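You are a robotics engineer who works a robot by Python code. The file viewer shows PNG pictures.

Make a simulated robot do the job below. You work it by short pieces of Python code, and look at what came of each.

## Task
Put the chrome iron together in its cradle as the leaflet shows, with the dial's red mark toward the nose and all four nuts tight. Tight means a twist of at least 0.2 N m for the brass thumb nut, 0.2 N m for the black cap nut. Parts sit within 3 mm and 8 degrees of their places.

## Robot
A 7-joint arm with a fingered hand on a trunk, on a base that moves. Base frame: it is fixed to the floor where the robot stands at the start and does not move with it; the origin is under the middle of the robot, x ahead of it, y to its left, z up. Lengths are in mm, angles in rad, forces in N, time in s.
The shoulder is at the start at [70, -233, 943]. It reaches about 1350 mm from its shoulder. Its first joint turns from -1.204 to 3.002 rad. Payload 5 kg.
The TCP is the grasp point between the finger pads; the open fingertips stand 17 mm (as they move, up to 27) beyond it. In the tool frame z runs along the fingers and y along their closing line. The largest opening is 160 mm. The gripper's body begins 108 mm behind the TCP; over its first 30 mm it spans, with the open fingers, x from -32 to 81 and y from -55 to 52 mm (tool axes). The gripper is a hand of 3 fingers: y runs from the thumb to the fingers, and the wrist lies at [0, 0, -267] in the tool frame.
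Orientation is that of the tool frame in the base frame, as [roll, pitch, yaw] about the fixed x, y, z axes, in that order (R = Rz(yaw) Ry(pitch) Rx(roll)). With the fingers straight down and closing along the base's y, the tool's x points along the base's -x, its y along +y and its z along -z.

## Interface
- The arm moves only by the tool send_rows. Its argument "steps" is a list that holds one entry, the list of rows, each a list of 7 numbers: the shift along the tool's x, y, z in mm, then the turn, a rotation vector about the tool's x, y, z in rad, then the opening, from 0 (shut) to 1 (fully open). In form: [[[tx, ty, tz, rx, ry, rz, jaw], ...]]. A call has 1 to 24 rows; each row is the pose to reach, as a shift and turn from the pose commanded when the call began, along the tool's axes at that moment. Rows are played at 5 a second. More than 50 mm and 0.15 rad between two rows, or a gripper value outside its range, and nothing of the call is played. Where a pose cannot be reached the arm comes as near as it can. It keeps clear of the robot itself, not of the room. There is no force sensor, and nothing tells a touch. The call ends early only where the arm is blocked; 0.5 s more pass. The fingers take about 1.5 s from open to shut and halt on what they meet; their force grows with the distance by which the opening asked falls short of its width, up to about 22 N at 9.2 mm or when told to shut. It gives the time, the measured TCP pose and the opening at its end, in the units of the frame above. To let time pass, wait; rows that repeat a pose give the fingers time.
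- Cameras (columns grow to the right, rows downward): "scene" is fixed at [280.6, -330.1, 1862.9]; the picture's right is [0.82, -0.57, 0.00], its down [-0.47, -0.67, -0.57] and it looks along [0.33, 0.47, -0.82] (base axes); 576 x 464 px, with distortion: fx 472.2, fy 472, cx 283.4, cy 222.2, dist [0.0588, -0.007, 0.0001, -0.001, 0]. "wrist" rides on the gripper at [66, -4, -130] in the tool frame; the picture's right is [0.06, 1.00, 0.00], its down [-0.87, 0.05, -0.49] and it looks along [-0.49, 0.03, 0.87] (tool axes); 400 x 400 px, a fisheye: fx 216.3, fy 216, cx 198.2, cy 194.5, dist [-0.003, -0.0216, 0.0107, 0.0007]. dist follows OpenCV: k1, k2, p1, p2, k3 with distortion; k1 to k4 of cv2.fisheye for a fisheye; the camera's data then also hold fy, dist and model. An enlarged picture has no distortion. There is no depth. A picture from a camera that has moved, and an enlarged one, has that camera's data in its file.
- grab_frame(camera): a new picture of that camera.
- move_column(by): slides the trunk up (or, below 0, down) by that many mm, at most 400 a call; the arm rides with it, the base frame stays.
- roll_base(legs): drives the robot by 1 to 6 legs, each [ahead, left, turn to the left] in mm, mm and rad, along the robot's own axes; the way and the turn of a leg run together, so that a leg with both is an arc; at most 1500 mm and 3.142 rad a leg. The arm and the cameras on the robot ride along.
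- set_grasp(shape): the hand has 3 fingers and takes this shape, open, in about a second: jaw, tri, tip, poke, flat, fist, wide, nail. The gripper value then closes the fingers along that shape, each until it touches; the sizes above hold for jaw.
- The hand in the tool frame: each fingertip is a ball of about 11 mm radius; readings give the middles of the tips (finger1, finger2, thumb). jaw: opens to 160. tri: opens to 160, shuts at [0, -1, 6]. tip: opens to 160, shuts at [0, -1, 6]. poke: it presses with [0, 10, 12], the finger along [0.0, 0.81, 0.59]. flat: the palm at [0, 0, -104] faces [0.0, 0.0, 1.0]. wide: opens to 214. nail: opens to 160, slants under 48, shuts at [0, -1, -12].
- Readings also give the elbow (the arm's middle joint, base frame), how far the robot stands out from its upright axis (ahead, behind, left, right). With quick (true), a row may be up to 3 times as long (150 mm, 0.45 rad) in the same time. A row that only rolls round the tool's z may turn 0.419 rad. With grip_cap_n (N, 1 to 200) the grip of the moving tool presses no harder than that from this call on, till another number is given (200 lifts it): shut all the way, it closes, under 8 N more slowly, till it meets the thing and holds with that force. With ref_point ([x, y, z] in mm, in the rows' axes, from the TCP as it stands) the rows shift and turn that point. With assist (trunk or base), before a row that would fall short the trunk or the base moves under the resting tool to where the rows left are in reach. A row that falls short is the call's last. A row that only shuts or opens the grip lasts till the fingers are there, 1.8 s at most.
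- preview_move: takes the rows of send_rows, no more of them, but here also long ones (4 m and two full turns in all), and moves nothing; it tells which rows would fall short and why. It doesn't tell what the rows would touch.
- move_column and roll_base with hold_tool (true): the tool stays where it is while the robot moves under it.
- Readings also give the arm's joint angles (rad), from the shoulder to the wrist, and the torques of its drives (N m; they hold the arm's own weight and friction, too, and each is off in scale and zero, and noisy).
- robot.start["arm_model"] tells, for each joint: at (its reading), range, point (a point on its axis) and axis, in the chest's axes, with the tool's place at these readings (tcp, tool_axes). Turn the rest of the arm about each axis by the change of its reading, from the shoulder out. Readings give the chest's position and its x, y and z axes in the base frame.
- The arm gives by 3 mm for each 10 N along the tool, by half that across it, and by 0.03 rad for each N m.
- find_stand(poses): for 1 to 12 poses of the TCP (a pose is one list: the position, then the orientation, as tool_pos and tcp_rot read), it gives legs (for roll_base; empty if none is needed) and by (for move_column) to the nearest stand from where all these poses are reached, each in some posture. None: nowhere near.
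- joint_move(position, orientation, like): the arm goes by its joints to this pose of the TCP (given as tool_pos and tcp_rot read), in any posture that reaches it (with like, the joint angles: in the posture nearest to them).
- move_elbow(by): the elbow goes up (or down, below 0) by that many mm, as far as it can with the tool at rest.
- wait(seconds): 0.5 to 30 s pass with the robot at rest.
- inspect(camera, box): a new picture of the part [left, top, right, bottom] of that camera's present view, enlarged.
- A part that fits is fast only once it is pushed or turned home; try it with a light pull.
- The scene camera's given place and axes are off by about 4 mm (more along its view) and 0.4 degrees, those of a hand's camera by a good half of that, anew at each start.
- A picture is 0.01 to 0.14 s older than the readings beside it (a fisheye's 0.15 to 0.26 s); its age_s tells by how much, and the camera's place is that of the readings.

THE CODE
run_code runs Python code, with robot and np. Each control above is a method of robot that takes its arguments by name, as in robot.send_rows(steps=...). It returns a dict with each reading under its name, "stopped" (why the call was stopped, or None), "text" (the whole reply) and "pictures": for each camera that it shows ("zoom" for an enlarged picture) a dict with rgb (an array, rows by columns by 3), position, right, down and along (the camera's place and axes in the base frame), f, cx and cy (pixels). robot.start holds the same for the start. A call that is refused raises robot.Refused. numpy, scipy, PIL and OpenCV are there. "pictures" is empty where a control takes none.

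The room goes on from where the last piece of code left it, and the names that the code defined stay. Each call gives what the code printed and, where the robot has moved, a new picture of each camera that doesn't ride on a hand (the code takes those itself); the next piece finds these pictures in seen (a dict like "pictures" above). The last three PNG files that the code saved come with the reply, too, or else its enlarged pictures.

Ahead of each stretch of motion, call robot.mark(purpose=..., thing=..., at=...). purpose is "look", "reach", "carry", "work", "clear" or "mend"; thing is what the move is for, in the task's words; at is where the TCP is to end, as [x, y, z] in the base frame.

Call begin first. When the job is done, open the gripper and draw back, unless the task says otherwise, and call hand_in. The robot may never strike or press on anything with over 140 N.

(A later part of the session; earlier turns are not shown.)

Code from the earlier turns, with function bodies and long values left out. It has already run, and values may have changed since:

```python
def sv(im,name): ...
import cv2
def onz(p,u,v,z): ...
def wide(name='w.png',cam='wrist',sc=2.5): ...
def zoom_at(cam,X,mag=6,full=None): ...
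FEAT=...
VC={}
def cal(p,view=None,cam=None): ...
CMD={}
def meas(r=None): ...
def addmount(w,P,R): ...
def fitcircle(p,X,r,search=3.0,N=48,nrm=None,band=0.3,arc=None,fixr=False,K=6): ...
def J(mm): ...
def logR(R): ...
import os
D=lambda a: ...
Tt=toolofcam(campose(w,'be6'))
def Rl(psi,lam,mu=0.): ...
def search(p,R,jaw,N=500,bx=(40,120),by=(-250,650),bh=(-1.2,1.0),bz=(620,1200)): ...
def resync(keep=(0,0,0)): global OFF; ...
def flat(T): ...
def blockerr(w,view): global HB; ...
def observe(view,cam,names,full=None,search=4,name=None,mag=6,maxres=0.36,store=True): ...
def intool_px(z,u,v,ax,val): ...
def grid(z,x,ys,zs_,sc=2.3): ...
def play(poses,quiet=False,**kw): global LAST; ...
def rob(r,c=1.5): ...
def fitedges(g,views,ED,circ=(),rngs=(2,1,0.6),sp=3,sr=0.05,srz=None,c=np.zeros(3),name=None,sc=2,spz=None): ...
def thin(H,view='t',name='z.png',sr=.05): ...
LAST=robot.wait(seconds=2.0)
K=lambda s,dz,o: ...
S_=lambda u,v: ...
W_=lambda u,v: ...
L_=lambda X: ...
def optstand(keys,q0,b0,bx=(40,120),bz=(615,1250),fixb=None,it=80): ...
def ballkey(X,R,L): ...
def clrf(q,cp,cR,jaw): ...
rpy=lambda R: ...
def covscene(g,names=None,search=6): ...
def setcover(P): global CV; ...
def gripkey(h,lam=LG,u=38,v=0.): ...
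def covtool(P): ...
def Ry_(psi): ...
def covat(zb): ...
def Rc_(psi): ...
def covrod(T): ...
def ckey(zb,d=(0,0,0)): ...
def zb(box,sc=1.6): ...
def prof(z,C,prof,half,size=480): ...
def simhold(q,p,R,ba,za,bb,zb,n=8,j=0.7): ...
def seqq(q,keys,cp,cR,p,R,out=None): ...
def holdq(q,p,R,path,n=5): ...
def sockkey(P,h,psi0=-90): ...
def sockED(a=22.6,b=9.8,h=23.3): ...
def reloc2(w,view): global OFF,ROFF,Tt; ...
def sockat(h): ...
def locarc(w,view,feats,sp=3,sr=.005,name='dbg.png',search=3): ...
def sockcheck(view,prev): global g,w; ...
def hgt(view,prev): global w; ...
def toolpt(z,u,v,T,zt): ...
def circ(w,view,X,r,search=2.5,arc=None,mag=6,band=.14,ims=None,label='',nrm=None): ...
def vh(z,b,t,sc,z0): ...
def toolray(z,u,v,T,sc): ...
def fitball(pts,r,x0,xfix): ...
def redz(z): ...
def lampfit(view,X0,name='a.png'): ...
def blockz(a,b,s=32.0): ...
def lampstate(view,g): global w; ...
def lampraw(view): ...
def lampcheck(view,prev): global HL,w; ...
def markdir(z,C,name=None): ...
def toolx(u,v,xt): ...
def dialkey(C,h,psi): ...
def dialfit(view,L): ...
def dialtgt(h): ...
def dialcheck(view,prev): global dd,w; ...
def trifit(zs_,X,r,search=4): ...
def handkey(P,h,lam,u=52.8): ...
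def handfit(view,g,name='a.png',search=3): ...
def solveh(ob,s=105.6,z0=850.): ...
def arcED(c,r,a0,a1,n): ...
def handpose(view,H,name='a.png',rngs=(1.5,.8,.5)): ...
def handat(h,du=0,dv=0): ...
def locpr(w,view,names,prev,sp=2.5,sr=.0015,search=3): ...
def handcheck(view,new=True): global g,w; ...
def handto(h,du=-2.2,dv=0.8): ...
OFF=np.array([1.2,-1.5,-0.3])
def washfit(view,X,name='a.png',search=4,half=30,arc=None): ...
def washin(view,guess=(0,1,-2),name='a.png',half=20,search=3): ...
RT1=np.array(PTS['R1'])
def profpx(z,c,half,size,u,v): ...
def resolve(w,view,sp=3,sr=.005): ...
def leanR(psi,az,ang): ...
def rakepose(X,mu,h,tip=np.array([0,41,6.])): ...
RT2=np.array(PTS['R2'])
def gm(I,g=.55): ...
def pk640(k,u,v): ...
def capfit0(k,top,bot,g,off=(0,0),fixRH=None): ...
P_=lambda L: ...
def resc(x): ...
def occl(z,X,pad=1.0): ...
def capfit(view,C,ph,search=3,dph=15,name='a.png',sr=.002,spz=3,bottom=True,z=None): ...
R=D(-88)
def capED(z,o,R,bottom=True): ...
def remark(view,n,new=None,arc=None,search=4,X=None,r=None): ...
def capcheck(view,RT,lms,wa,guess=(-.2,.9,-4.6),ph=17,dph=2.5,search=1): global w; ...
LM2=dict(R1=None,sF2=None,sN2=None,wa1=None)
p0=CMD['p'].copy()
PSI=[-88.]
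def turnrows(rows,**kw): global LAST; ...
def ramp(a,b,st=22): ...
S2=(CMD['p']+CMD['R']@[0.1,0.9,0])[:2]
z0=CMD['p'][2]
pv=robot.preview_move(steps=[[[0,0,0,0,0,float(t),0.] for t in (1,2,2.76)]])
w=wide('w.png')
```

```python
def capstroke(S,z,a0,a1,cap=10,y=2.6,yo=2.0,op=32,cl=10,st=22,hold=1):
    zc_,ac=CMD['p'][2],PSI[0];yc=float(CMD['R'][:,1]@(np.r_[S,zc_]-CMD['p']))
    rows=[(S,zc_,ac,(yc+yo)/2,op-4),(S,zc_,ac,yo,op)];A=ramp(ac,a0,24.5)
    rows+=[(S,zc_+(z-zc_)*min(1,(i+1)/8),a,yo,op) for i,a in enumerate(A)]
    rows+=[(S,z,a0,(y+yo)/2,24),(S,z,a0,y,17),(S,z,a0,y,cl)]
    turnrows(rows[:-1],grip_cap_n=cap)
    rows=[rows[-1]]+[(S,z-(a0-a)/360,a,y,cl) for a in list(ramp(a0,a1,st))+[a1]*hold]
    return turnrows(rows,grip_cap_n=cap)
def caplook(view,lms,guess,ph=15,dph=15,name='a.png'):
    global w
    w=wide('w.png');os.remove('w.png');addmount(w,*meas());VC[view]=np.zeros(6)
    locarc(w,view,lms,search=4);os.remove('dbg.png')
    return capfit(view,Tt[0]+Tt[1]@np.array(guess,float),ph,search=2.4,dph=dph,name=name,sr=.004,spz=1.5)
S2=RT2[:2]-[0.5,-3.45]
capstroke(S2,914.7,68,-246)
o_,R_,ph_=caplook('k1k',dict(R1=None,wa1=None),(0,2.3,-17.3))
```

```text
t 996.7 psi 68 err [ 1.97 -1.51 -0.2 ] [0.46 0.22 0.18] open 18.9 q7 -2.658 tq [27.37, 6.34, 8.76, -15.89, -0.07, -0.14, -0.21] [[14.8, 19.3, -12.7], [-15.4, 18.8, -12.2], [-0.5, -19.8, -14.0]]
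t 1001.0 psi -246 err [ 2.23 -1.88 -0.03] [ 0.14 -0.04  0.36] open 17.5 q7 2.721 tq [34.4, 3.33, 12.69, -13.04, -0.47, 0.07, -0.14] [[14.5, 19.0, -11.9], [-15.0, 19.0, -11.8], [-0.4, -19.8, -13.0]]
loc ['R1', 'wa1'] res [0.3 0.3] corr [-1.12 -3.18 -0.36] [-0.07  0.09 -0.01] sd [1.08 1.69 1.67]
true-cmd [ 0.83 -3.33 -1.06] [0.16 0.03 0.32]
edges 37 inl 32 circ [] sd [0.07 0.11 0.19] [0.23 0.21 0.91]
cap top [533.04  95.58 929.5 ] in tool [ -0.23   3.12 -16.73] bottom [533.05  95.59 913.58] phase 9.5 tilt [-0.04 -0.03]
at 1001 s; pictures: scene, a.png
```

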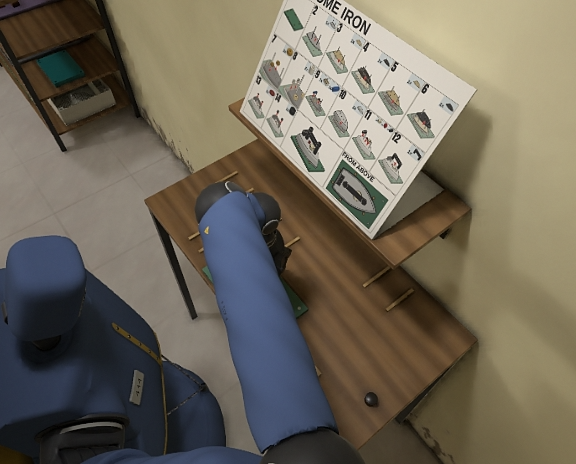

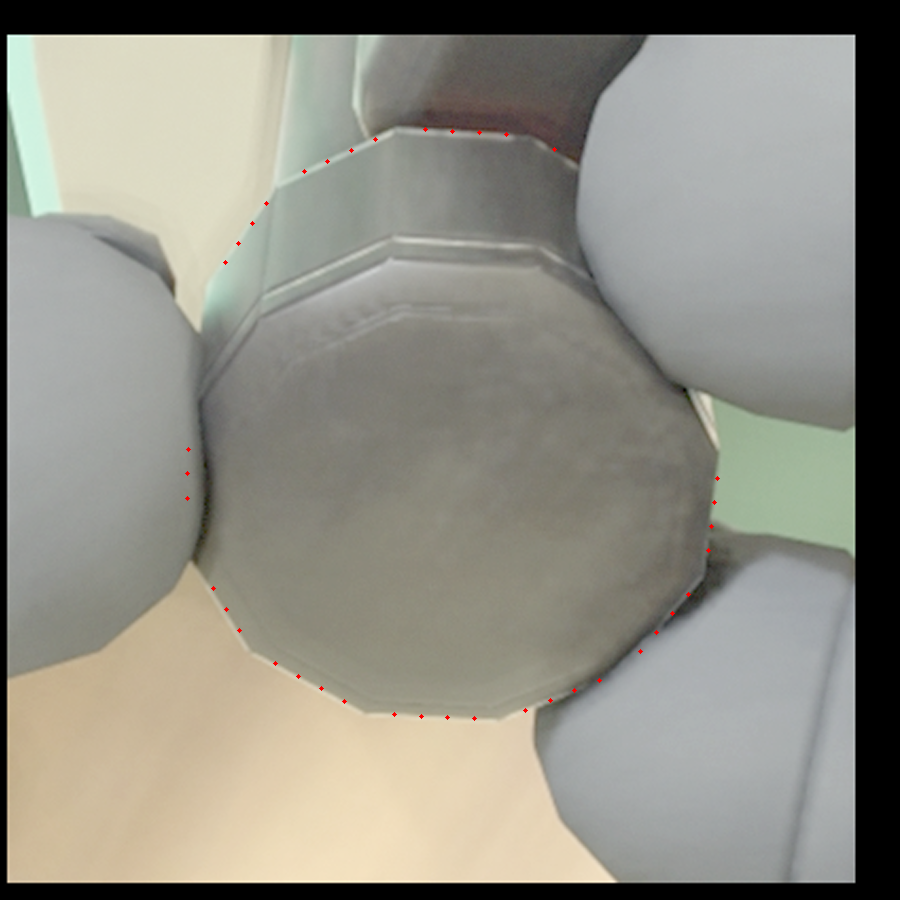

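```python
capstroke(S2,913.5,68,-246,y=2.8)
o_,R_,ph_=caplook('k1l',dict(R1=None,wa1=None),(0,3,-17.3))
```

```text
t 1007.7 psi 68 err [ 1.95 -1.79 -1.1 ] [ 0.37 -0.31  0.18] open 18.8 q7 -2.667 tq [27.55, 5.94, 9.24, -15.81, -0.24, -0.35, -0.25] [[14.5, 19.0, -11.9], [-15.0, 19.0, -11.8], [-0.5, -21.0, -14.0]]
t 1012.0 psi -246 err [ 2.41 -1.3   0.17] [ 0.42 -0.1   0.25] open 16.2 q7 2.731 tq [33.18, 4.2, 13.16, -13.56, 0.25, -0.41, -0.19] [[15.2, 17.7, -11.8], [-14.8, 17.6, -12.2], [0.2, -20.0, -12.9]]
loc ['R1', 'wa1'] res [0.6 0.6] corr [-0.43 -2.92  0.75] [-0.06  0.16 -0.02] sd [1.08 1.75 1.73]
true-cmd [ 1.86 -3.73  0.26] [0.32 0.07 0.27]
edges 31 inl 28 circ [] sd [0.08 0.12 0.2 ] [0.23 0.22 1.03]
cap top [533.34  95.27 929.83] in tool [  0.2    2.7  -16.94] bottom [533.36  95.28 913.91] phase 24.9 tilt [-0.07 -0.04]
at 1012 s; pictures: scene, a.png
```

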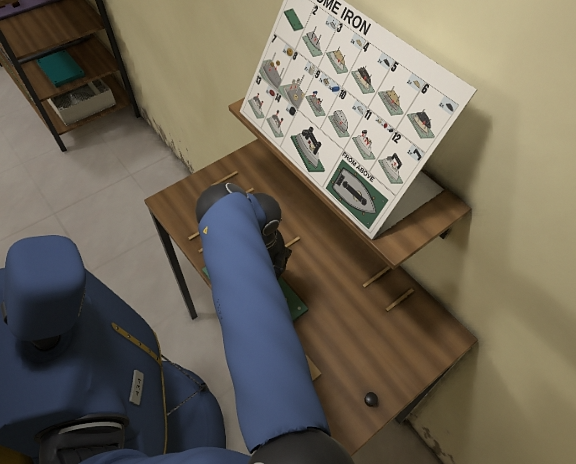

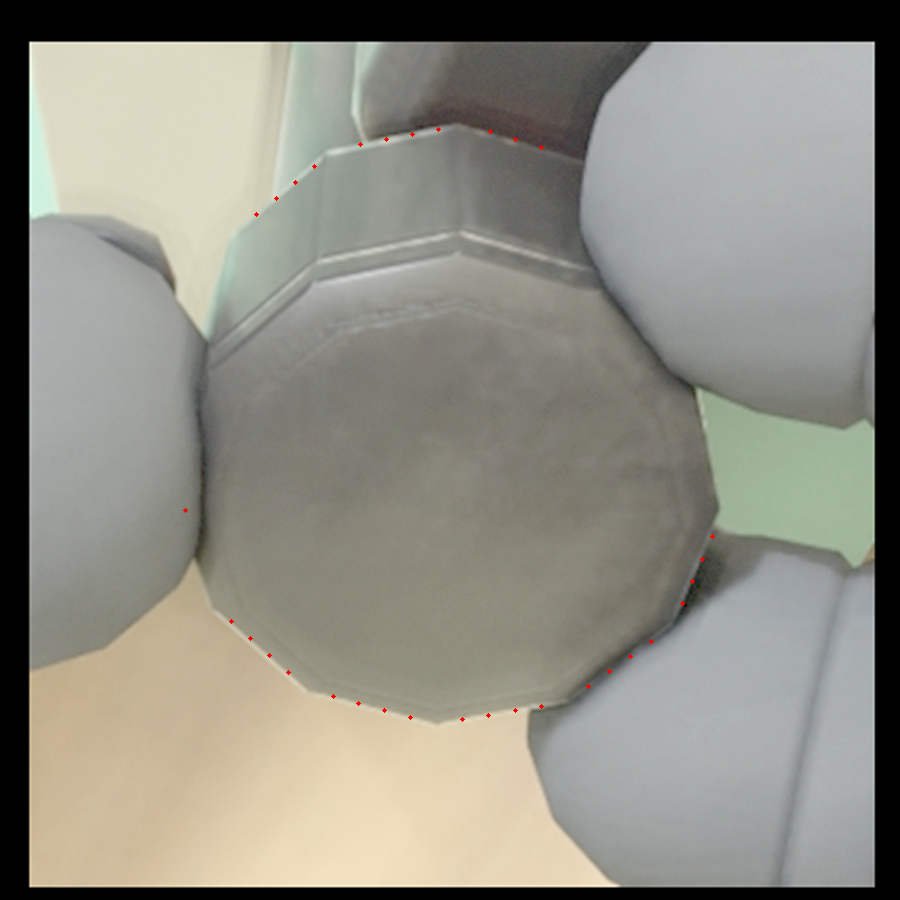

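```python
LM2b=dict(R1=None,wa1=None,sN2=None)
o_,R_,ph_=caplook('k1m',LM2b,(0.2,2.7,-17),ph=25,dph=2.5,name=None)
```

```text
loc ['R1', 'wa1', 'sN2'] res [0.6 0.5 0.1] corr [ 0.1  -2.28 -0.75] [ 0.05  0.5  -0.64] sd [1.11 1.15 0.48]
true-cmd [ 1.   -3.16 -1.53] [ 0.44  0.41 -0.35]
edges 30 inl 28 circ [] sd [0.07 0.12 0.21] [0.23 0.22 1.04]
cap top [532.53  95.82 928.07] in tool [  0.27   2.65 -16.97] bottom [532.54  95.83 912.15] phase 24.7 tilt [-0.06 -0.03]
at 1012 s; pictures: 3213_zoom.png, 3214_zoom.png, 3215_zoom.png
```

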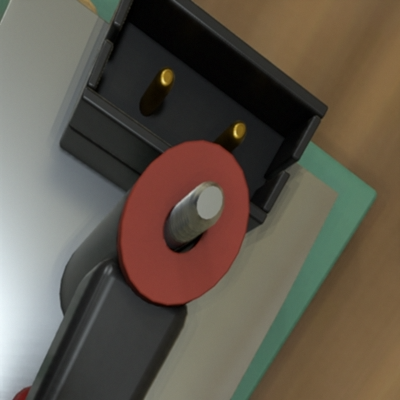

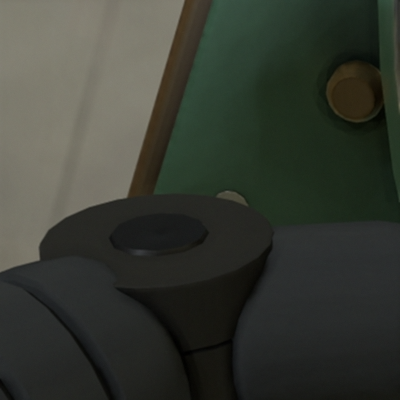

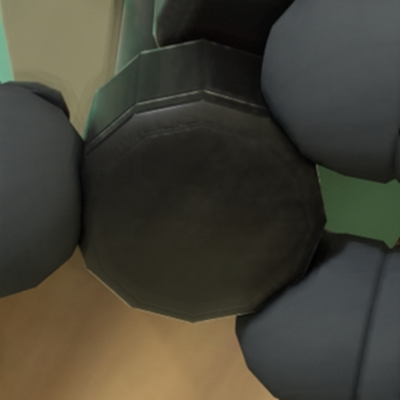

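```python
S2=S2-[0.4,0]
capstroke(S2,912.6,68,-246,y=2.8)
o_,R_,ph_=caplook('k1n',dict(R1=None,wa1=None),(0,2.8,-17.2));print('expected phase',(24.8-314)%30)
```

```text
t 1018.4 psi 68 err [ 0.85 -1.09  0.5 ] [0.4  0.06 0.35] open 19.6 q7 -2.665 tq [28.14, 5.64, 9.33, -14.92, -0.13, 0.12, -0.18] [[15.2, 19.5, -13.1], [-15.0, 20.3, -12.2], [0.2, -19.8, -13.7]]
t 1022.7 psi -246 err [ 0.61 -2.2  -0.73] [ 0.19 -0.01  0.19] open 17.5 q7 2.723 tq [34.03, 2.94, 13.13, -13.31, -0.26, 0.17, -0.25] [[15.2, 18.4, -11.0], [-15.1, 19.5, -12.8], [0.2, -19.8, -13.7]]
loc ['R1', 'wa1'] res [0.9 0.9] corr [-1.44 -3.17  1.44] [-0.08  0.22 -0.02] sd [1.13 1.79 1.79]
true-cmd [ 0.34 -3.79  0.64] [0.19 0.17 0.1 ]
edges 36 inl 34 circ [] sd [0.07 0.11 0.19] [0.22 0.21 0.87]
cap top [532.17  94.92 929.32] in tool [ -0.38   3.23 -16.96] bottom [532.2   94.94 913.4 ] phase 13.7 tilt [-0.07 -0.06]
expected phase 10.800000000000011
at 1023 s; pictures: scene, a.png
```

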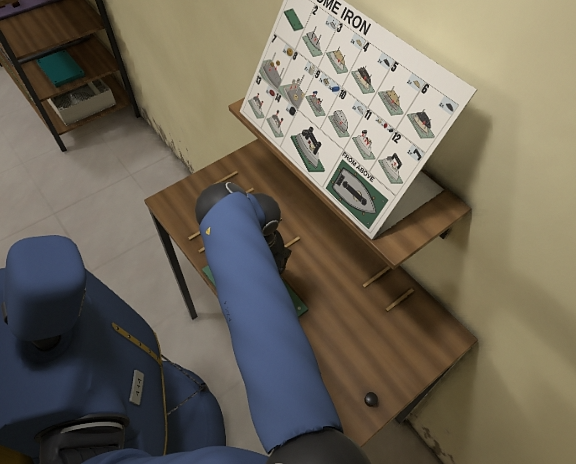

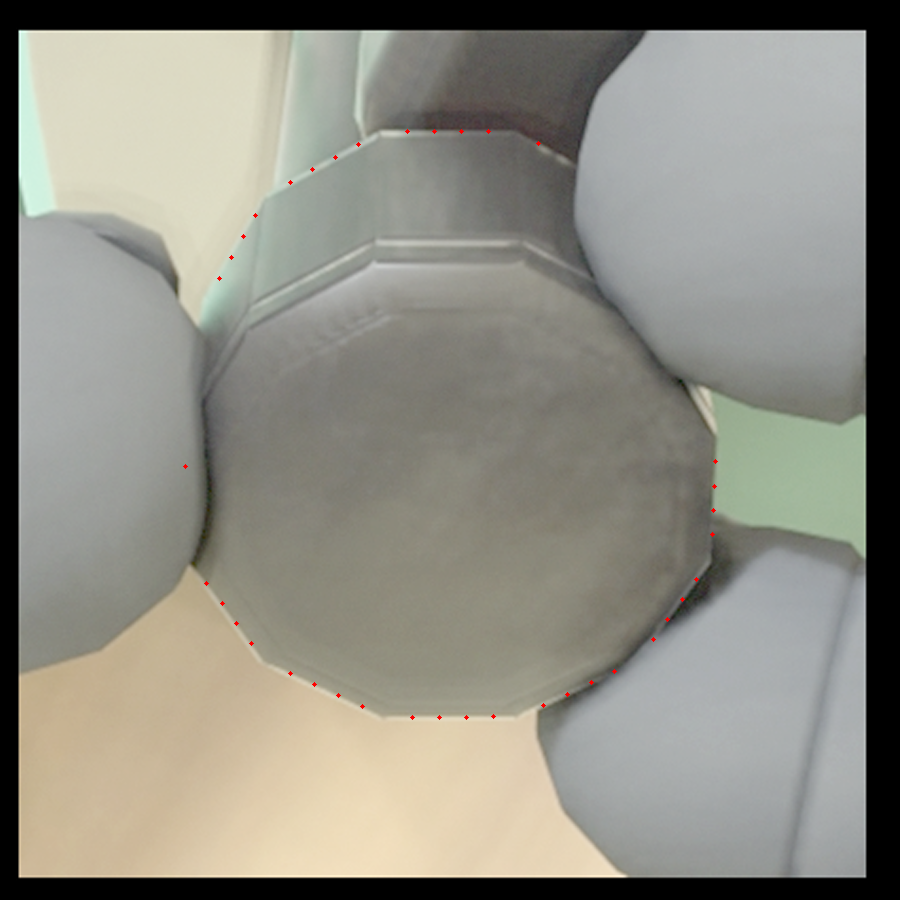

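```python
def capback(S,z,a0,cap=10,y=2.8,yo=2.0,op=32):
    zc_,ac=CMD['p'][2],PSI[0];yc=float(CMD['R'][:,1]@(np.r_[S,zc_]-CMD['p']))
    rows=[(S,zc_,ac,(yc+yo)/2,op-4),(S,zc_,ac,yo,op)];A=ramp(ac,a0,24.5)
    rows+=[(S,zc_+(z-zc_)*min(1,(i+1)/8),a,yo,op) for i,a in enumerate(A)]
    rows+=[(S,z,a0,(y+yo)/2,24),(S,z,a0,y,17)]
    turnrows(rows,grip_cap_n=cap)
def capturn(S,a1,cap=10,y=2.8,cl=10,st=20,pre=0,hold=1):
    z,a0=CMD['p'][2],PSI[0]
    return turnrows([(S,z,a0,y,cl)]*pre+[(S,z-(a0-a)/360,a,y,cl) for a in list(ramp(a0,a1,st))+[a1]*hold],grip_cap_n=cap)
capback(S2,911.8,68)
for i,a1 in enumerate((-60,-130,-190,-246)):
    r=capturn(S2,a1,pre=int(i==0))
    if r['joint torques'][6]>0.0: break
o_,R_,ph_=caplook('k1o',dict(R1=None,wa1=None),(0,2.8,-17.2));print('expected phase',(13.7-(68-PSI[0]))%30)
```

```text
t 1029.7 psi 68 err [ 0.55 -2.49 -0.5 ] [0.24 0.13 0.01] open 19.3 q7 -2.649 tq [27.37, 5.68, 8.92, -15.61, -0.14, -0.14, -0.17] [[15.3, 19.5, -12.9], [-15.1, 19.5, -12.8], [-0.3, -20.8, -13.7]]
t 1032.1 psi -60 err [ 1.23 -1.24 -1.94] [0.3  0.28 0.13] open 17.1 q7 -0.483 tq [30.97, 4.79, 10.9, -13.96, -0.64, 0.06, -0.15] [[15.6, 19.6, -13.0], [-15.3, 18.1, -11.9], [1.0, -19.7, -13.4]]
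t 1033.7 psi -130 err [ 2.41 -2.04 -0.55] [0.66 0.16 0.23] open 17.1 q7 0.714 tq [33.16, 3.29, 11.87, -12.03, -0.2, 0.56, -0.17] [[15.0, 18.5, -13.3], [-14.8, 19.2, -12.0], [1.0, -19.7, -13.4]]
t 1035.5 psi -190 err [ 1.94 -1.68  0.42] [0.43 0.27 0.22] open 16.2 q7 1.745 tq [35.0, 4.29, 14.28, -15.44, 0.18, -0.39, -0.05] [[15.0, 18.5, -13.3], [-14.8, 19.2, -12.0], [1.0, -19.7, -13.4]]
t 1036.9 psi -246 err [ 1.91 -1.1   0.67] [ 0.5  -0.13  0.07] open 16.2 q7 2.73 tq [33.8, 4.59, 11.53, -14.76, -0.72, -1.19, -0.19] [[15.0, 18.5, -13.3], [-14.8, 19.2, -12.0], [0.1, -19.8, -13.2]]
loc ['R1', 'wa1'] res [ 4.9 11.7] corr [-6.31 -3.32 10.52] [-0.4   0.17  0.  ] sd [1.95 2.78 3.14]
true-cmd [-4.4  -5.33 10.8 ] [ 0.09 -0.    0.34]
edges 32 inl 29 circ [] sd [0.08 0.12 0.2 ] [0.23 0.22 0.92]
cap top [527.23  92.91 938.34] in tool [ -0.79   2.87 -16.61] bottom [527.24  92.91 922.42] phase 5.6 tilt [-0.04 -0.02]
expected phase 29.69999999999999
at 1037 s; pictures: scene, a.png
```

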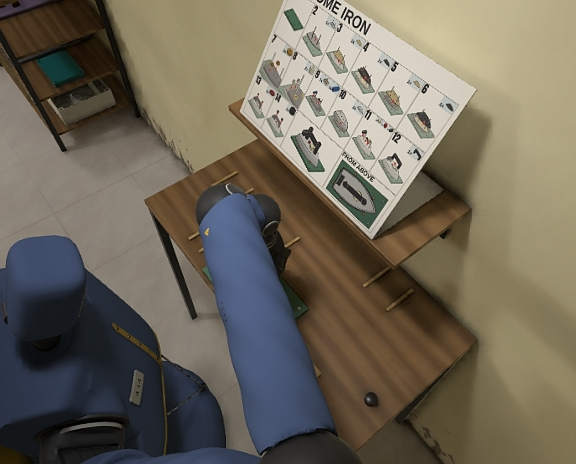

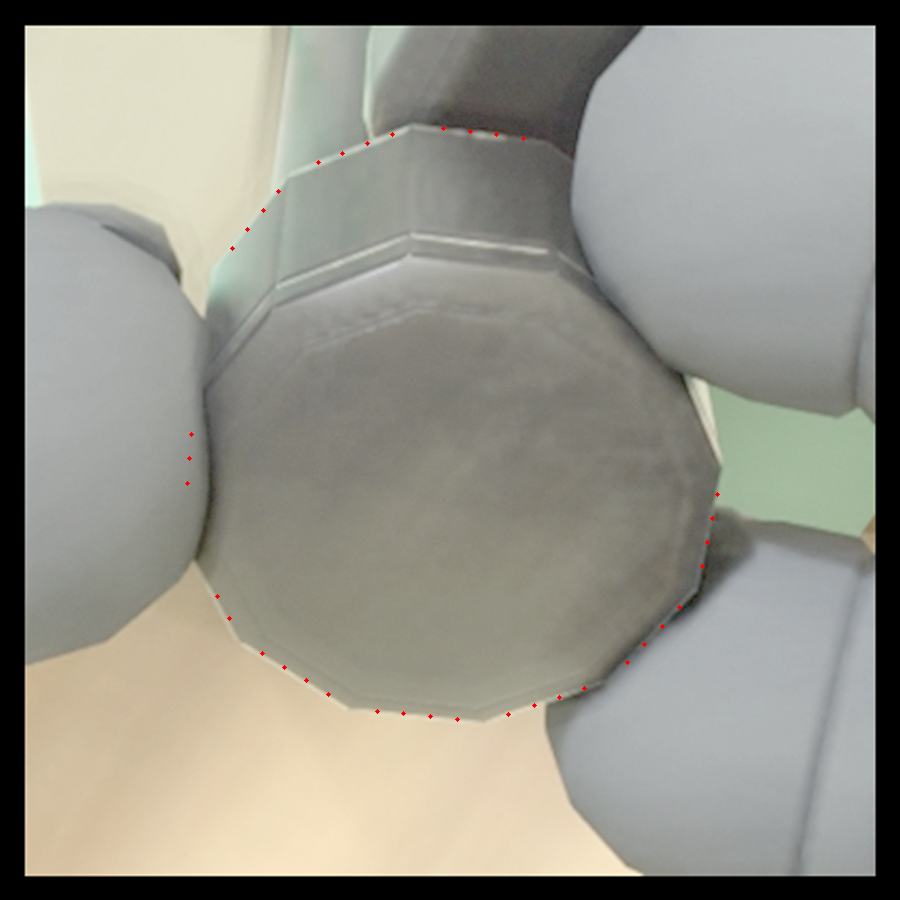

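```python
w=wide('w.png');VC['k1p']=np.zeros(6);locarc(w,'k1p',dict(R1=None),search=4)
z=cal(zoom_at('wrist',RT1-[0,0,8],mag=6,full=cal(w,'k1p')),'k1p')
sv(gm(prof(z,RT1-[0,0,12.5],[(2,12.5),(10.95,3),(10.95,0),(3.6,3)],20,size=900),.7),'a.png')
o_,R_,ph_=capfit('k1p',Tt[0]+Tt[1]@[-.8,2.9,-16.6],5.6,search=1,dph=2.5,name=None,sr=.004,spz=1.5)
```

```text
loc ['R1'] res [0.] corr [-3.01  2.63  0.09] [0.05 0.05 0.03] sd [1.27 2.04 2.34]
true-cmd [-0.81  1.66 -0.02] [ 0.54 -0.12  0.37]
edges 34 inl 30 circ [] sd [0.07 0.12 0.2 ] [0.23 0.22 0.94]
cap top [530.78  99.97 927.81] in tool [ -0.6    2.94 -16.89] bottom [530.79  99.98 911.89] phase 5.9 tilt [-0.03 -0.05]
at 1037 s; pictures: w.png, dbg.png, a.png
```

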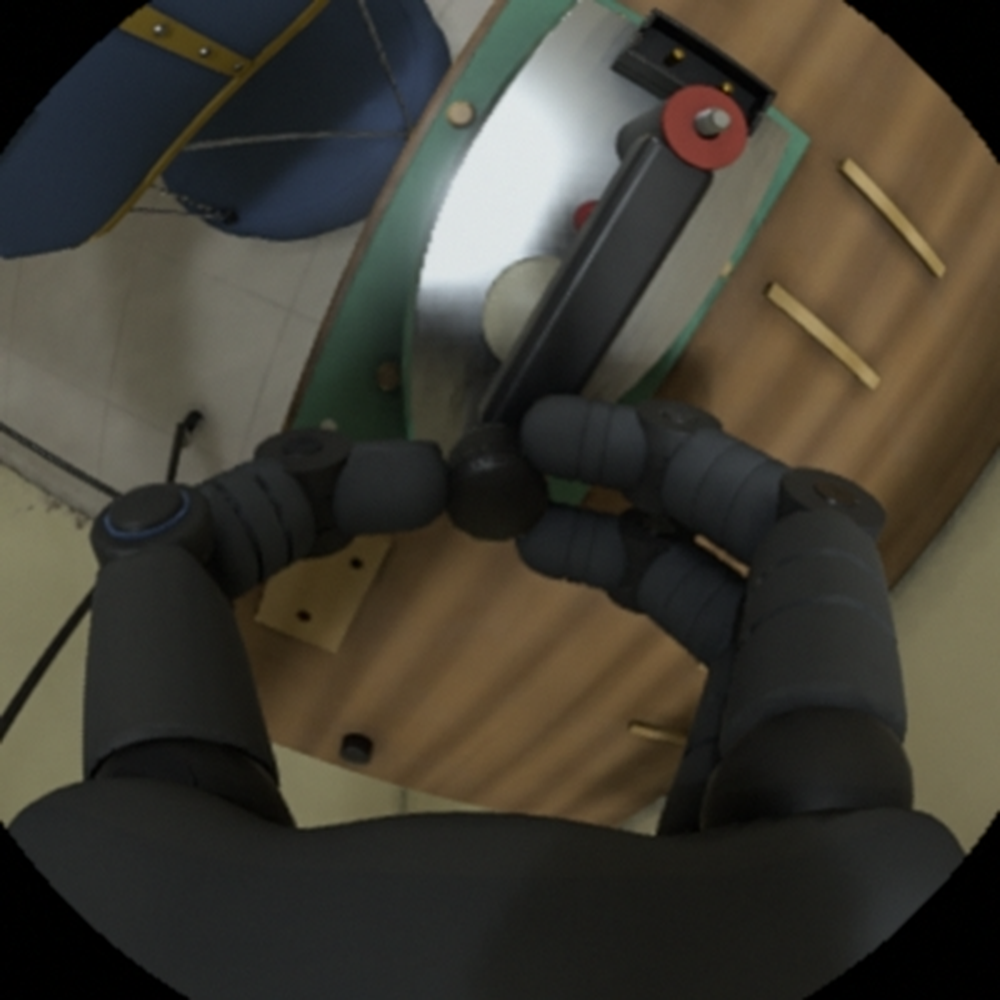

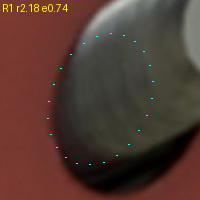

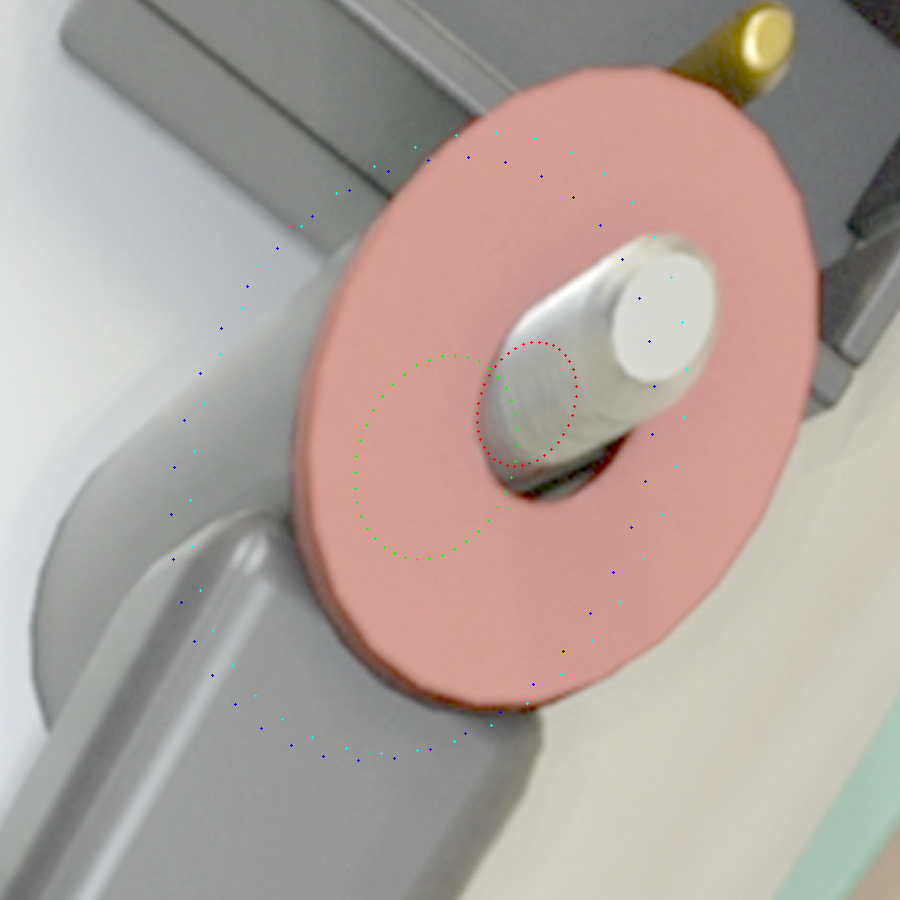

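```python
VC['k1p']=VC['k1n'].copy();reloc2(w,'k1p')
z=cal(zoom_at('wrist',RT1,mag=6,full=cal(w,'k1p')),'k1p');f=fitcircle(z,RT1+[3,0,0],2.0,search=3,band=.14);X1=onz(z,*f['uv'],RT1[2]);print('R1',X1,X1-RT1,f['r'],f['res'])
o_,R_,ph_=capfit('k1p',Tt[0]+Tt[1]@[-.8,2.9,-16.6],5.6,search=1,dph=2.5,name=None,sr=.004,spz=1.5)
d=o_-X1;print(np.linalg.norm(d[:2]),np.degrees(np.arctan2(d[1],d[0])),np.linalg.norm((RT2-RT1)[:2]),np.degrees(np.arctan2(*(RT2-RT1)[1::-1])))
print([k for k in FEAT])
zz=robot.inspect(camera='wrist',box=[100,0,340,240])['pictures']['zoom'];sv(gm(cv2.resize(zz['rgb'],(1200,1200),interpolation=cv2.INTER_CUBIC),.7),'a.png')
```

```text
true-cmd [ 0.35 -4.47  1.36] [0.42 0.04 0.31]
R1 [532.22 200.06 921.35] [ 4.62 -0.87  0.  ] 2.0058508757063933 0.0748153505848249
edges 34 inl 30 circ [] sd [0.07 0.12 0.2 ] [0.23 0.22 0.93]
cap top [531.95  93.87 929.2 ] in tool [ -0.59   2.92 -16.91] bottom [531.96  93.88 913.28] phase 6.0 tilt [-0.02 -0.04]
106.18793509585323 -90.14548545240787 105.5360323327796 -87.53264355757356
['nutA', 'nutB', 'wash1', 'wash2', 'mA1', 'mA2', 'mA3', 'mA4', 'mB1', 'mB2', 'mB3', 'mB4', 'pp1', 'pp2', 'pp3', 'pp4', 'cv1', 'cv2', 'cv3', 'cv4', 'cv5', 'cv6', 'scrF', 'scrN', 'el1', 'el2', 'el3', 'el4', 'SN', 'SF', 'R1', 'R2', 'p1', 'p2', 'b1', 'b2', 'eN', 'eF', 'blA', 'blB', 'thA', 'thB', 'dialT', 'bh1', 'bh2', 'dialL', 'lampT', 'cv4n', 'shaft', 'spF', 'spN', 'lampP', 'dialP', 'sF', 'sN', 'wsh', 'sF2', 'sN2', 'wa2', 'wa1']
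at 1037 s; pictures: a.png
```

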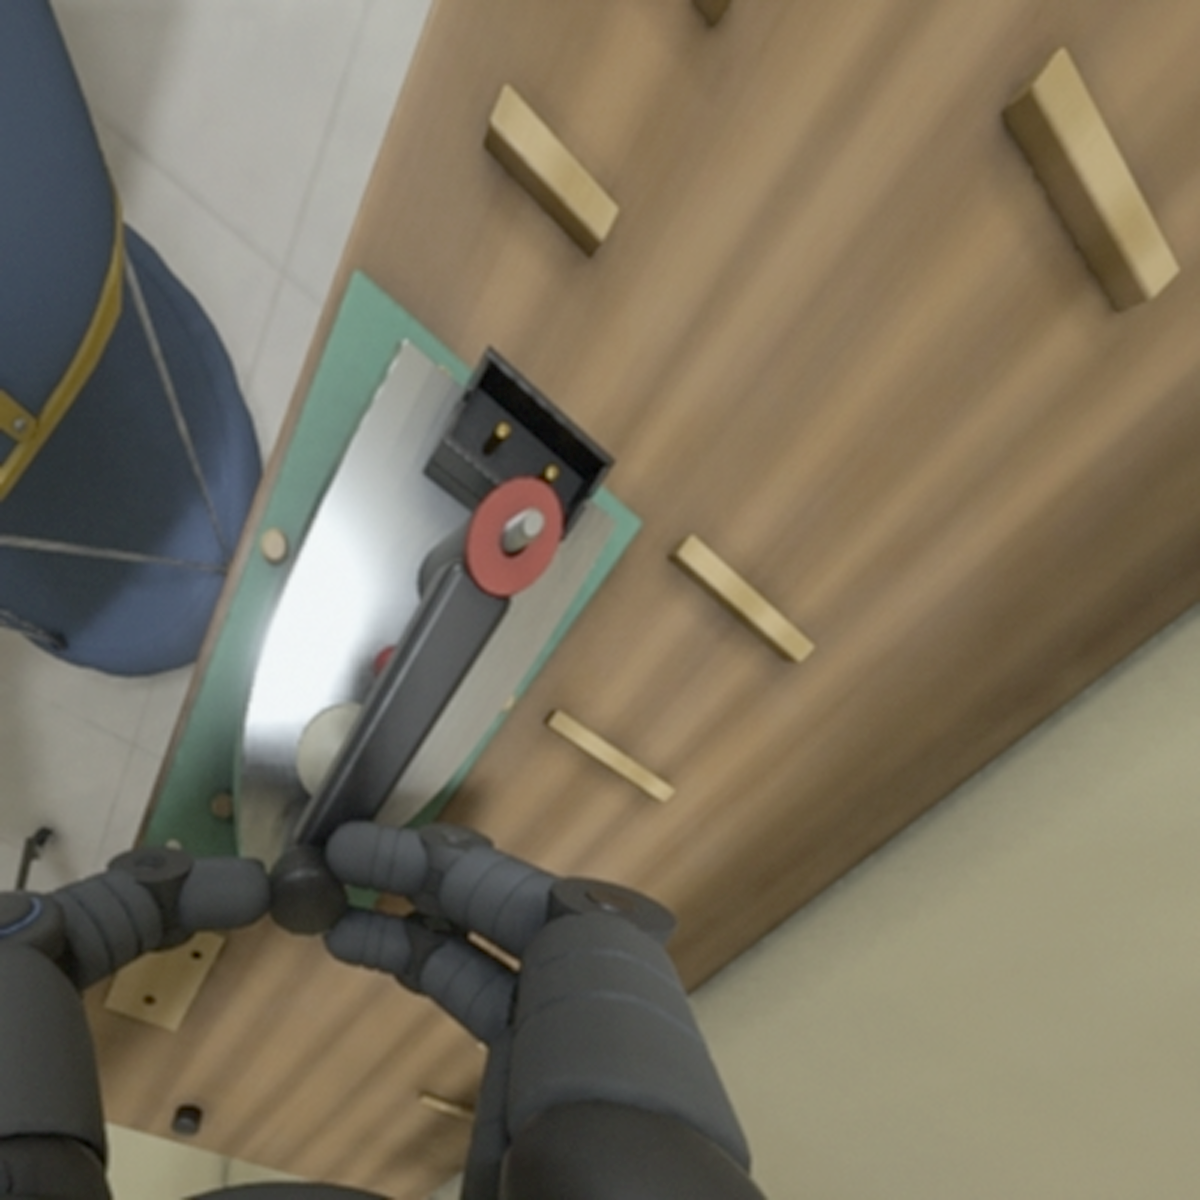

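```python
def capopenback(S,z,a0,yo=2.3,op=32):
    zc_,ac=CMD['p'][2],PSI[0];yc=float(CMD['R'][:,1]@(np.r_[S,zc_]-CMD['p']))
    rows=[(S,zc_,ac,(yc+yo)/2,op-4),(S,zc_,ac,yo,op)];A=list(ramp(ac,a0,24.5))
    rows+=[(S,zc_+(z-zc_)*min(1,(i+1)/4),a,yo,op) for i,a in enumerate(A+[a0])]
    turnrows(rows,grip_cap_n=200)
capopenback(S2,911.8,-88)
w=wide('w.png');addmount(w,*meas());VC['k1q']=np.zeros(6)
locarc(w,'k1q',dict(sF2=None,sN2=None),search=4)
o_,R_,ph_=capfit('k1q',Tt[0]+Tt[1]@[0,2.3,-16.5],5.9,search=3,dph=5,name='a.png',sr=.004,spz=1.5)
z=cal(zoom_at('wrist',RT1,mag=6,full=cal(w,'k1q')),'k1q');f=fitcircle(z,RT1+[3,0,0],2.0,search=4,band=.14);X1=onz(z,*f['uv'],RT1[2]);print('R1',X1,X1-RT1,f['r'],f['res'])
```

```text
t 1041.1 psi -88 err [ 2.26 -1.32 -0.3 ] [0.11 0.21 0.11] open 30.6 q7 0.007 tq [30.28, 4.33, 11.32, -13.86, -0.03, -0.18, -0.17] [[15.4, 25.7, -12.5], [-15.7, 26.0, -11.3], [0.1, -28.1, -13.0]]
loc ['sF2', 'sN2'] res [0.1 0.1] corr [-2.56 -2.05  0.81] [-0.08  0.16 -0.56] sd [1.23 0.97 0.61]
true-cmd [ 1.1  -3.45  0.38] [ 0.11  0.37 -0.48]
edges 40 inl 35 circ [] sd [0.04 0.13 0.19] [0.23 0.21 0.9 ]
cap top [531.8   95.34 927.34] in tool [  0.12   2.95 -15.14] bottom [531.8   95.36 911.42] phase 5.7 tilt [-0.02 -0.06]
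R1 [527.69 200.92 921.35] [ 0.09 -0.    0.  ] 1.9979150433447583 0.3256108166737494
at 1041 s; pictures: scene, w.png, dbg.png, a.png
```

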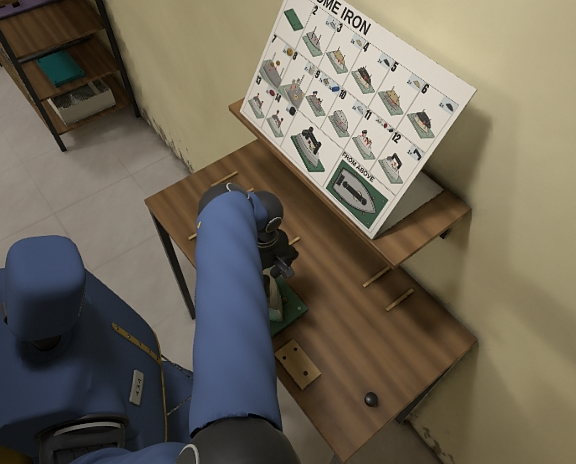

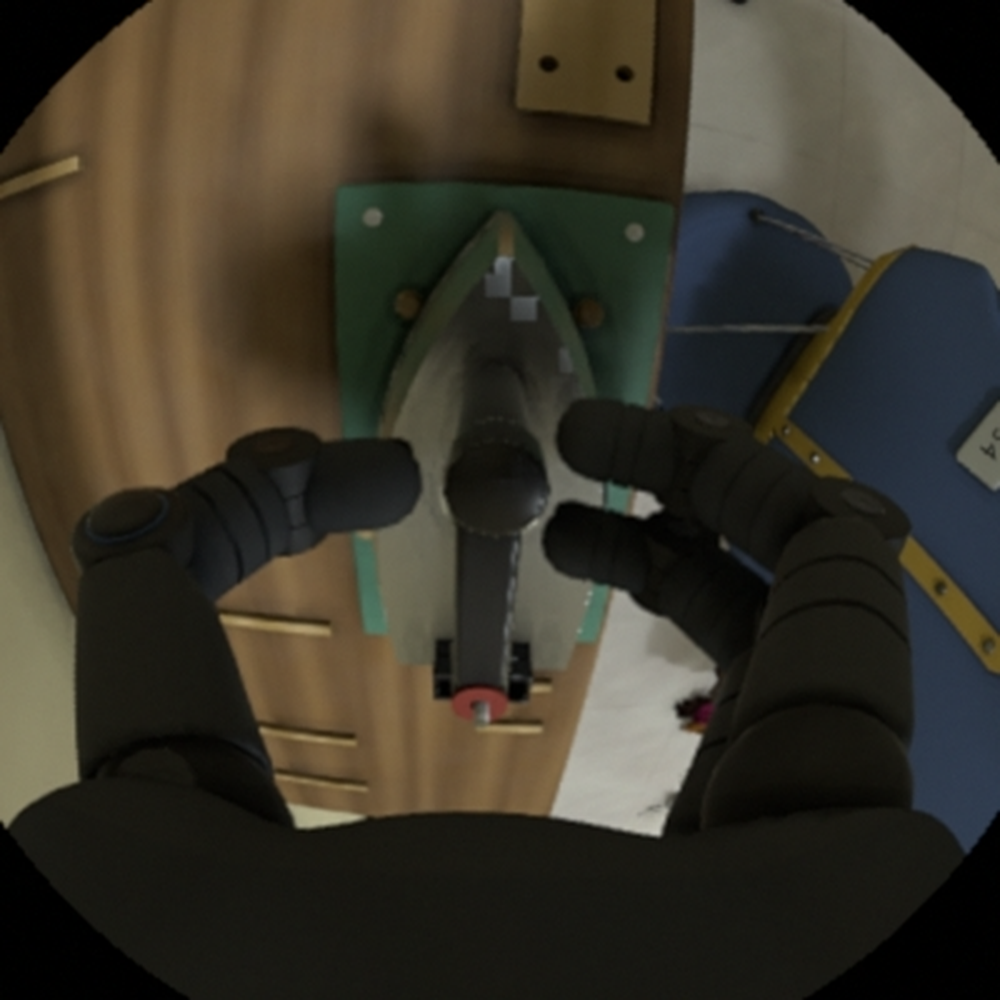

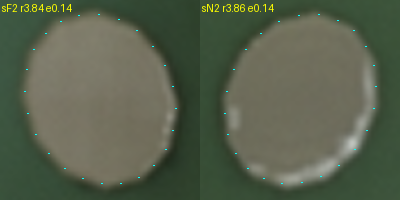

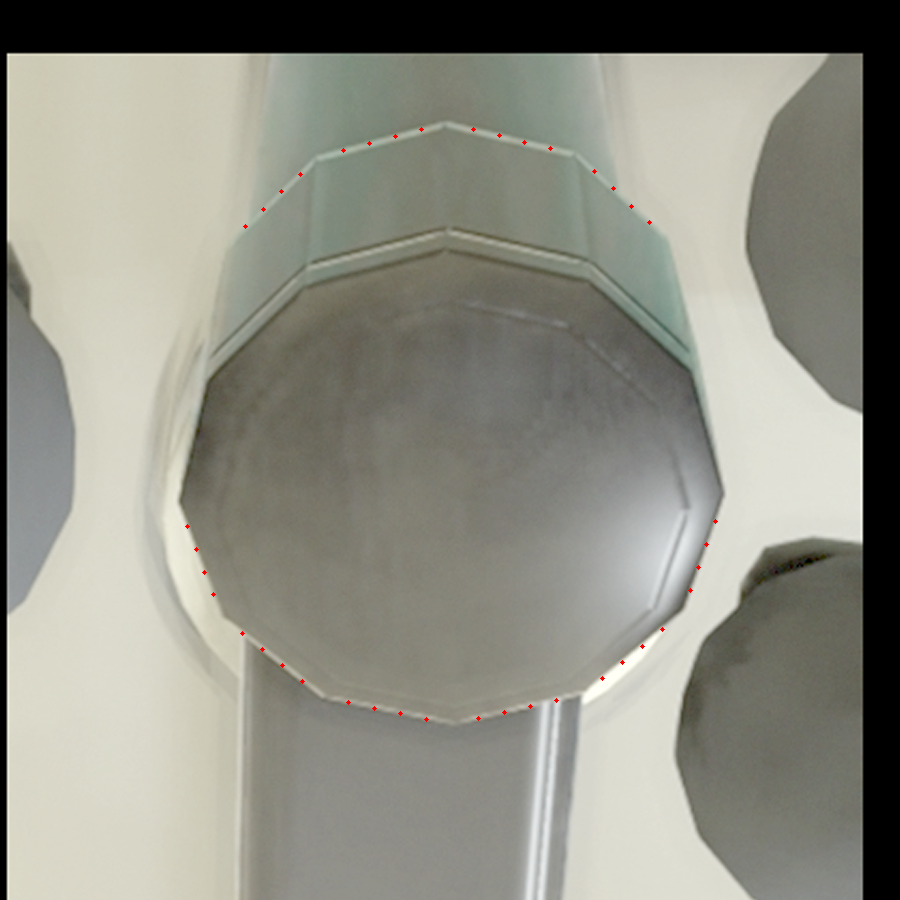

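```python
S2=o_[:2]-OFF[:2]*.7-np.array([.5,-3.45])*.3;print(S2)
z_=911.0
turnrows([(S2,z_,-88,2.6,24),(S2,z_,-88,2.8,17),(S2,z_,-88,2.8,10),(S2,z_,-88,2.8,9)],grip_cap_n=200)
def tightstep(S,da,y=2.8,cl=9):
    z,a0=CMD['p'][2],PSI[0];n=max(1,int(np.ceil(da/8)))
    return turnrows([(S,z,a,y,cl) for a in list(np.linspace(a0,a0-da,n+1)[1:])+[a0-da]])
for i in range(6):
    r=tightstep(S2,24)
    if r['joint torques'][6]>0.0: break
```

```text
[530.88  98.79]
t 1043.2 psi -88 err [ 2.52 -1.49 -1.4 ] [0.03 0.67 0.17] open 16.9 q7 0.009 tq [31.02, 4.75, 11.27, -14.5, 0.08, 0.41, -0.22] [[14.7, 18.7, -12.9], [-14.8, 17.6, -13.0], [0.6, -19.0, -13.5]]
t 1044.1 psi -112 err [ 2.62 -1.64 -0.5 ] [0.11 0.43 0.22] open 16.7 q7 0.419 tq [32.18, 3.73, 14.73, -16.75, 1.69, -0.53, 0.16] [[15.3, 17.2, -13.6], [-15.0, 19.4, -11.9], [0.6, -19.0, -13.5]]
at 1044 s; pictures: scene
```

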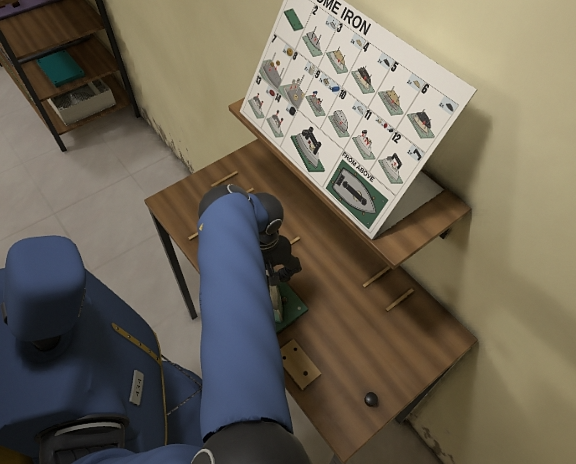

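```python
def capph(view,ph,guess=(0,2.8,-16),dph=15,name='a.png',lms=None):
    global w
    w=wide('w.png');os.remove('w.png');VC[view]=np.zeros(6)
    if lms: locarc(w,view,lms,search=4);os.remove('dbg.png')
    else: reloc2(w,view)
    return capfit(view,Tt[0]+Tt[1]@np.array(guess,float),ph,search=2.4,dph=dph,name=name,sr=.004,spz=1.5)
o_,R_,ph_=capph('k1r',15);print('free would be',(5.7-24)%30)
r=tightstep(S2,10)
o_,R_,ph_=capph('k1s',15,name='b.png')
```

```text
true-cmd [ 1.37 -1.48 -1.38] [0.21 0.6  0.14]
edges 32 inl 31 circ [] sd [0.06 0.13 0.19] [0.23 0.22 1.02]
cap top [532.46  97.96 928.25] in tool [ -0.68   3.05 -18.59] bottom [532.43  97.96 912.33] phase 24.5 tilt [ 0.1  -0.03]
free would be 11.7
t 1044.9 psi -122 err [ 2.75 -1.6  -0.4 ] [0.41 0.33 0.42] open 16.0 q7 0.585 tq [31.97, 3.37, 14.81, -16.46, 1.59, -0.45, 0.02] [[14.9, 16.9, -11.8], [-15.0, 19.4, -11.9], [0.6, -19.0, -13.5]]
true-cmd [ 1.47 -1.68 -1.35] [0.43 0.35 0.54]
edges 31 inl 29 circ [] sd [0.08 0.13 0.21] [0.23 0.22 1.01]
cap top [532.66  97.71 927.99] in tool [ -0.76   3.02 -18.31] bottom [532.64  97.71 912.07] phase 17.0 tilt [0.08 0.  ]
at 1045 s; pictures: scene, a.png, b.png
```

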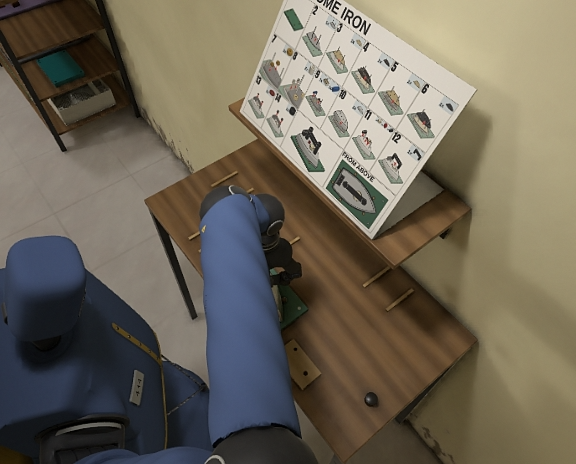

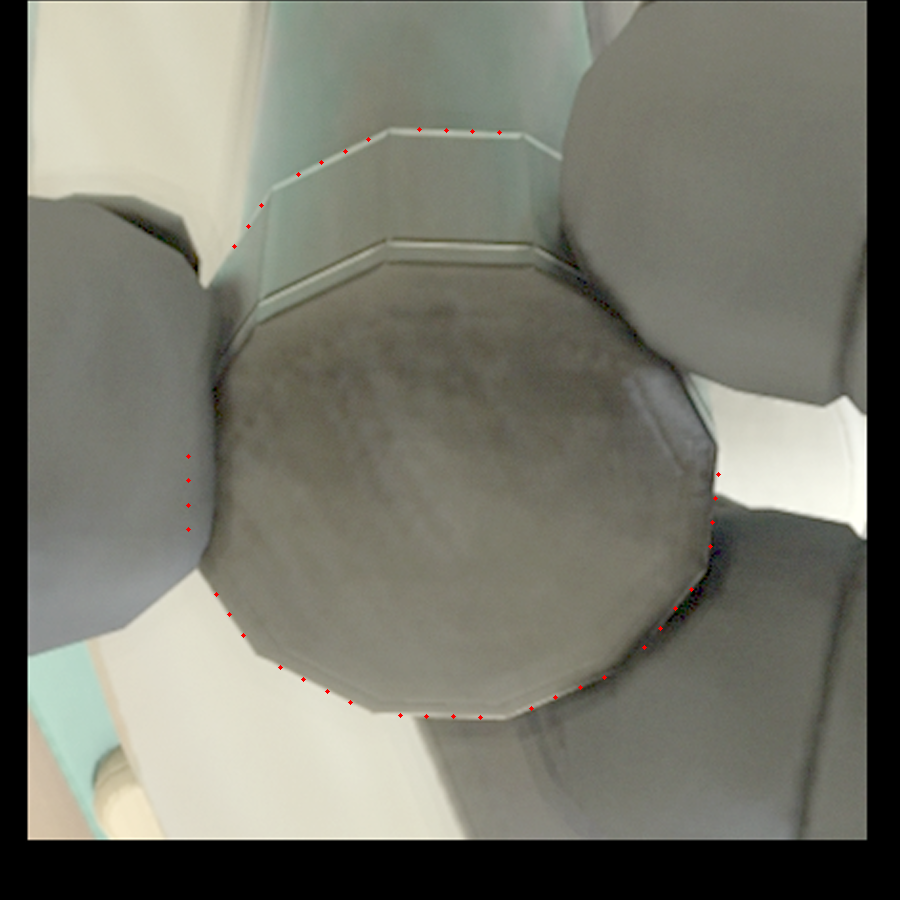

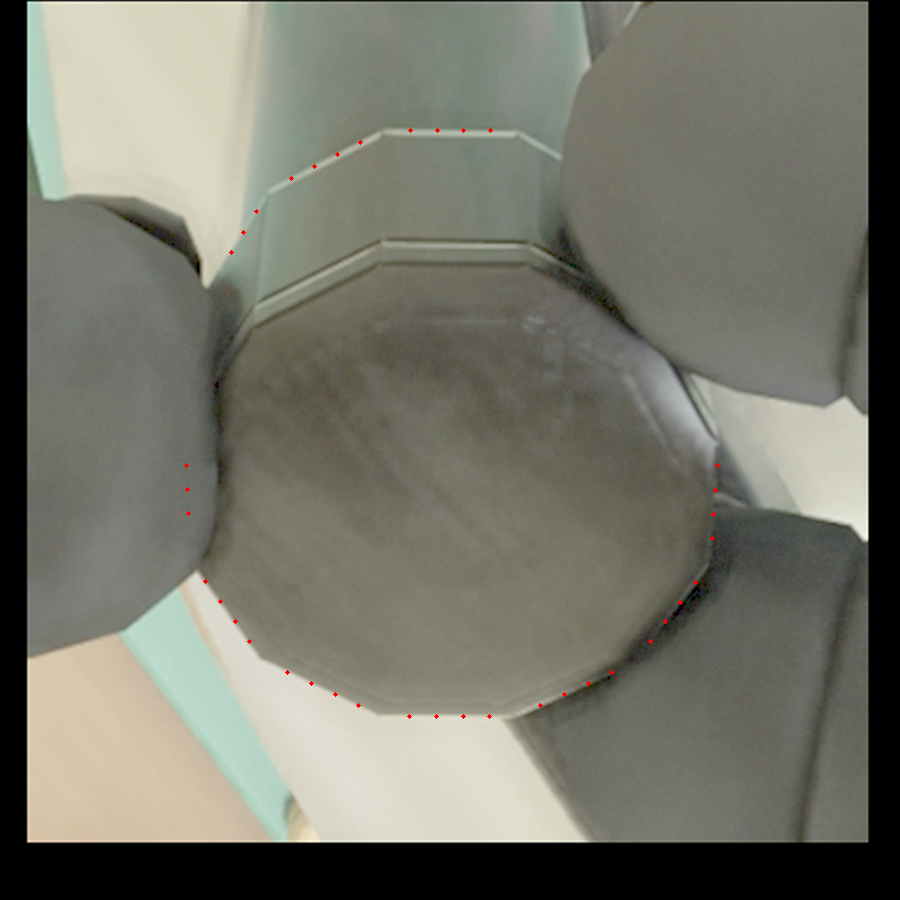

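```python
for i in range(3):
    r=tightstep(S2,12)
    o_,R_,ph_=capph('k1t%d'%i,15,guess=(-.7,3,-18.3),name='a.png')
    if r['joint torques'][6]>0.3: break
w=wide('w.png')
```

```text
t 1045.7 psi -134 err [ 1.01 -2.04 -2.4 ] [0.26 0.35 0.62] open 16.0 q7 0.787 tq [32.9, 3.81, 13.04, -16.34, 0.43, -0.64, -0.01] [[14.9, 16.9, -11.8], [-14.7, 20.1, -11.7], [0.6, -19.0, -13.5]]
true-cmd [ 1.27 -1.09 -1.4 ] [0.31 0.24 0.65]
edges 33 inl 31 circ [] sd [0.08 0.11 0.19] [0.22 0.22 0.95]
cap top [532.48  98.32 928.08] in tool [ -0.73   3.11 -18.46] bottom [532.47  98.33 912.16] phase 6.0 tilt [ 0.05 -0.01]
t 1046.7 psi -146 err [ 1.25 -3.77  0.2 ] [ 0.07 -0.16  0.12] open 12.8 q7 0.998 tq [30.78, 1.72, 13.98, -15.86, 1.64, -0.98, -0.14] [[15.3, 12.3, -15.5], [-15.1, 20.1, -11.2], [-0.3, -16.9, -15.7]]
true-cmd [ 0.99 -3.53  0.62] [ 0.11 -0.37  0.06]
edges 26 inl 25 circ [] sd [0.14 0.13 0.25] [0.22 0.22 1.02]
cap top [533.32  98.63 928.24] in tool [ -3.2    4.75 -16.6 ] bottom [533.31  98.63 912.32] phase 3.0 tilt [0.02 0.  ]
t 1047.8 psi -158 err [ 1.77 -3.09  0.3 ] [0.56 0.23 0.09] open 10.5 q7 1.206 tq [31.8, 0.8, 15.85, -14.76, 2.5, 0.03, -0.19] [[14.2, 14.1, -11.6], [-15.0, 16.7, -10.7], [-0.2, -18.3, -13.7]]
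true-cmd [ 3.09 -2.8  -2.16] [0.58 0.25 0.07]
edges 27 inl 27 circ [] sd [0.13 0.08 0.21] [0.22 0.22 1.  ]
cap top [533.79  98.39 927.63] in tool [ -0.74   5.3  -18.73] bottom [533.79  98.39 911.71] phase 14.4 tilt [ 0.02 -0.  ]
at 1048 s; pictures: scene, a.png, w.png
```

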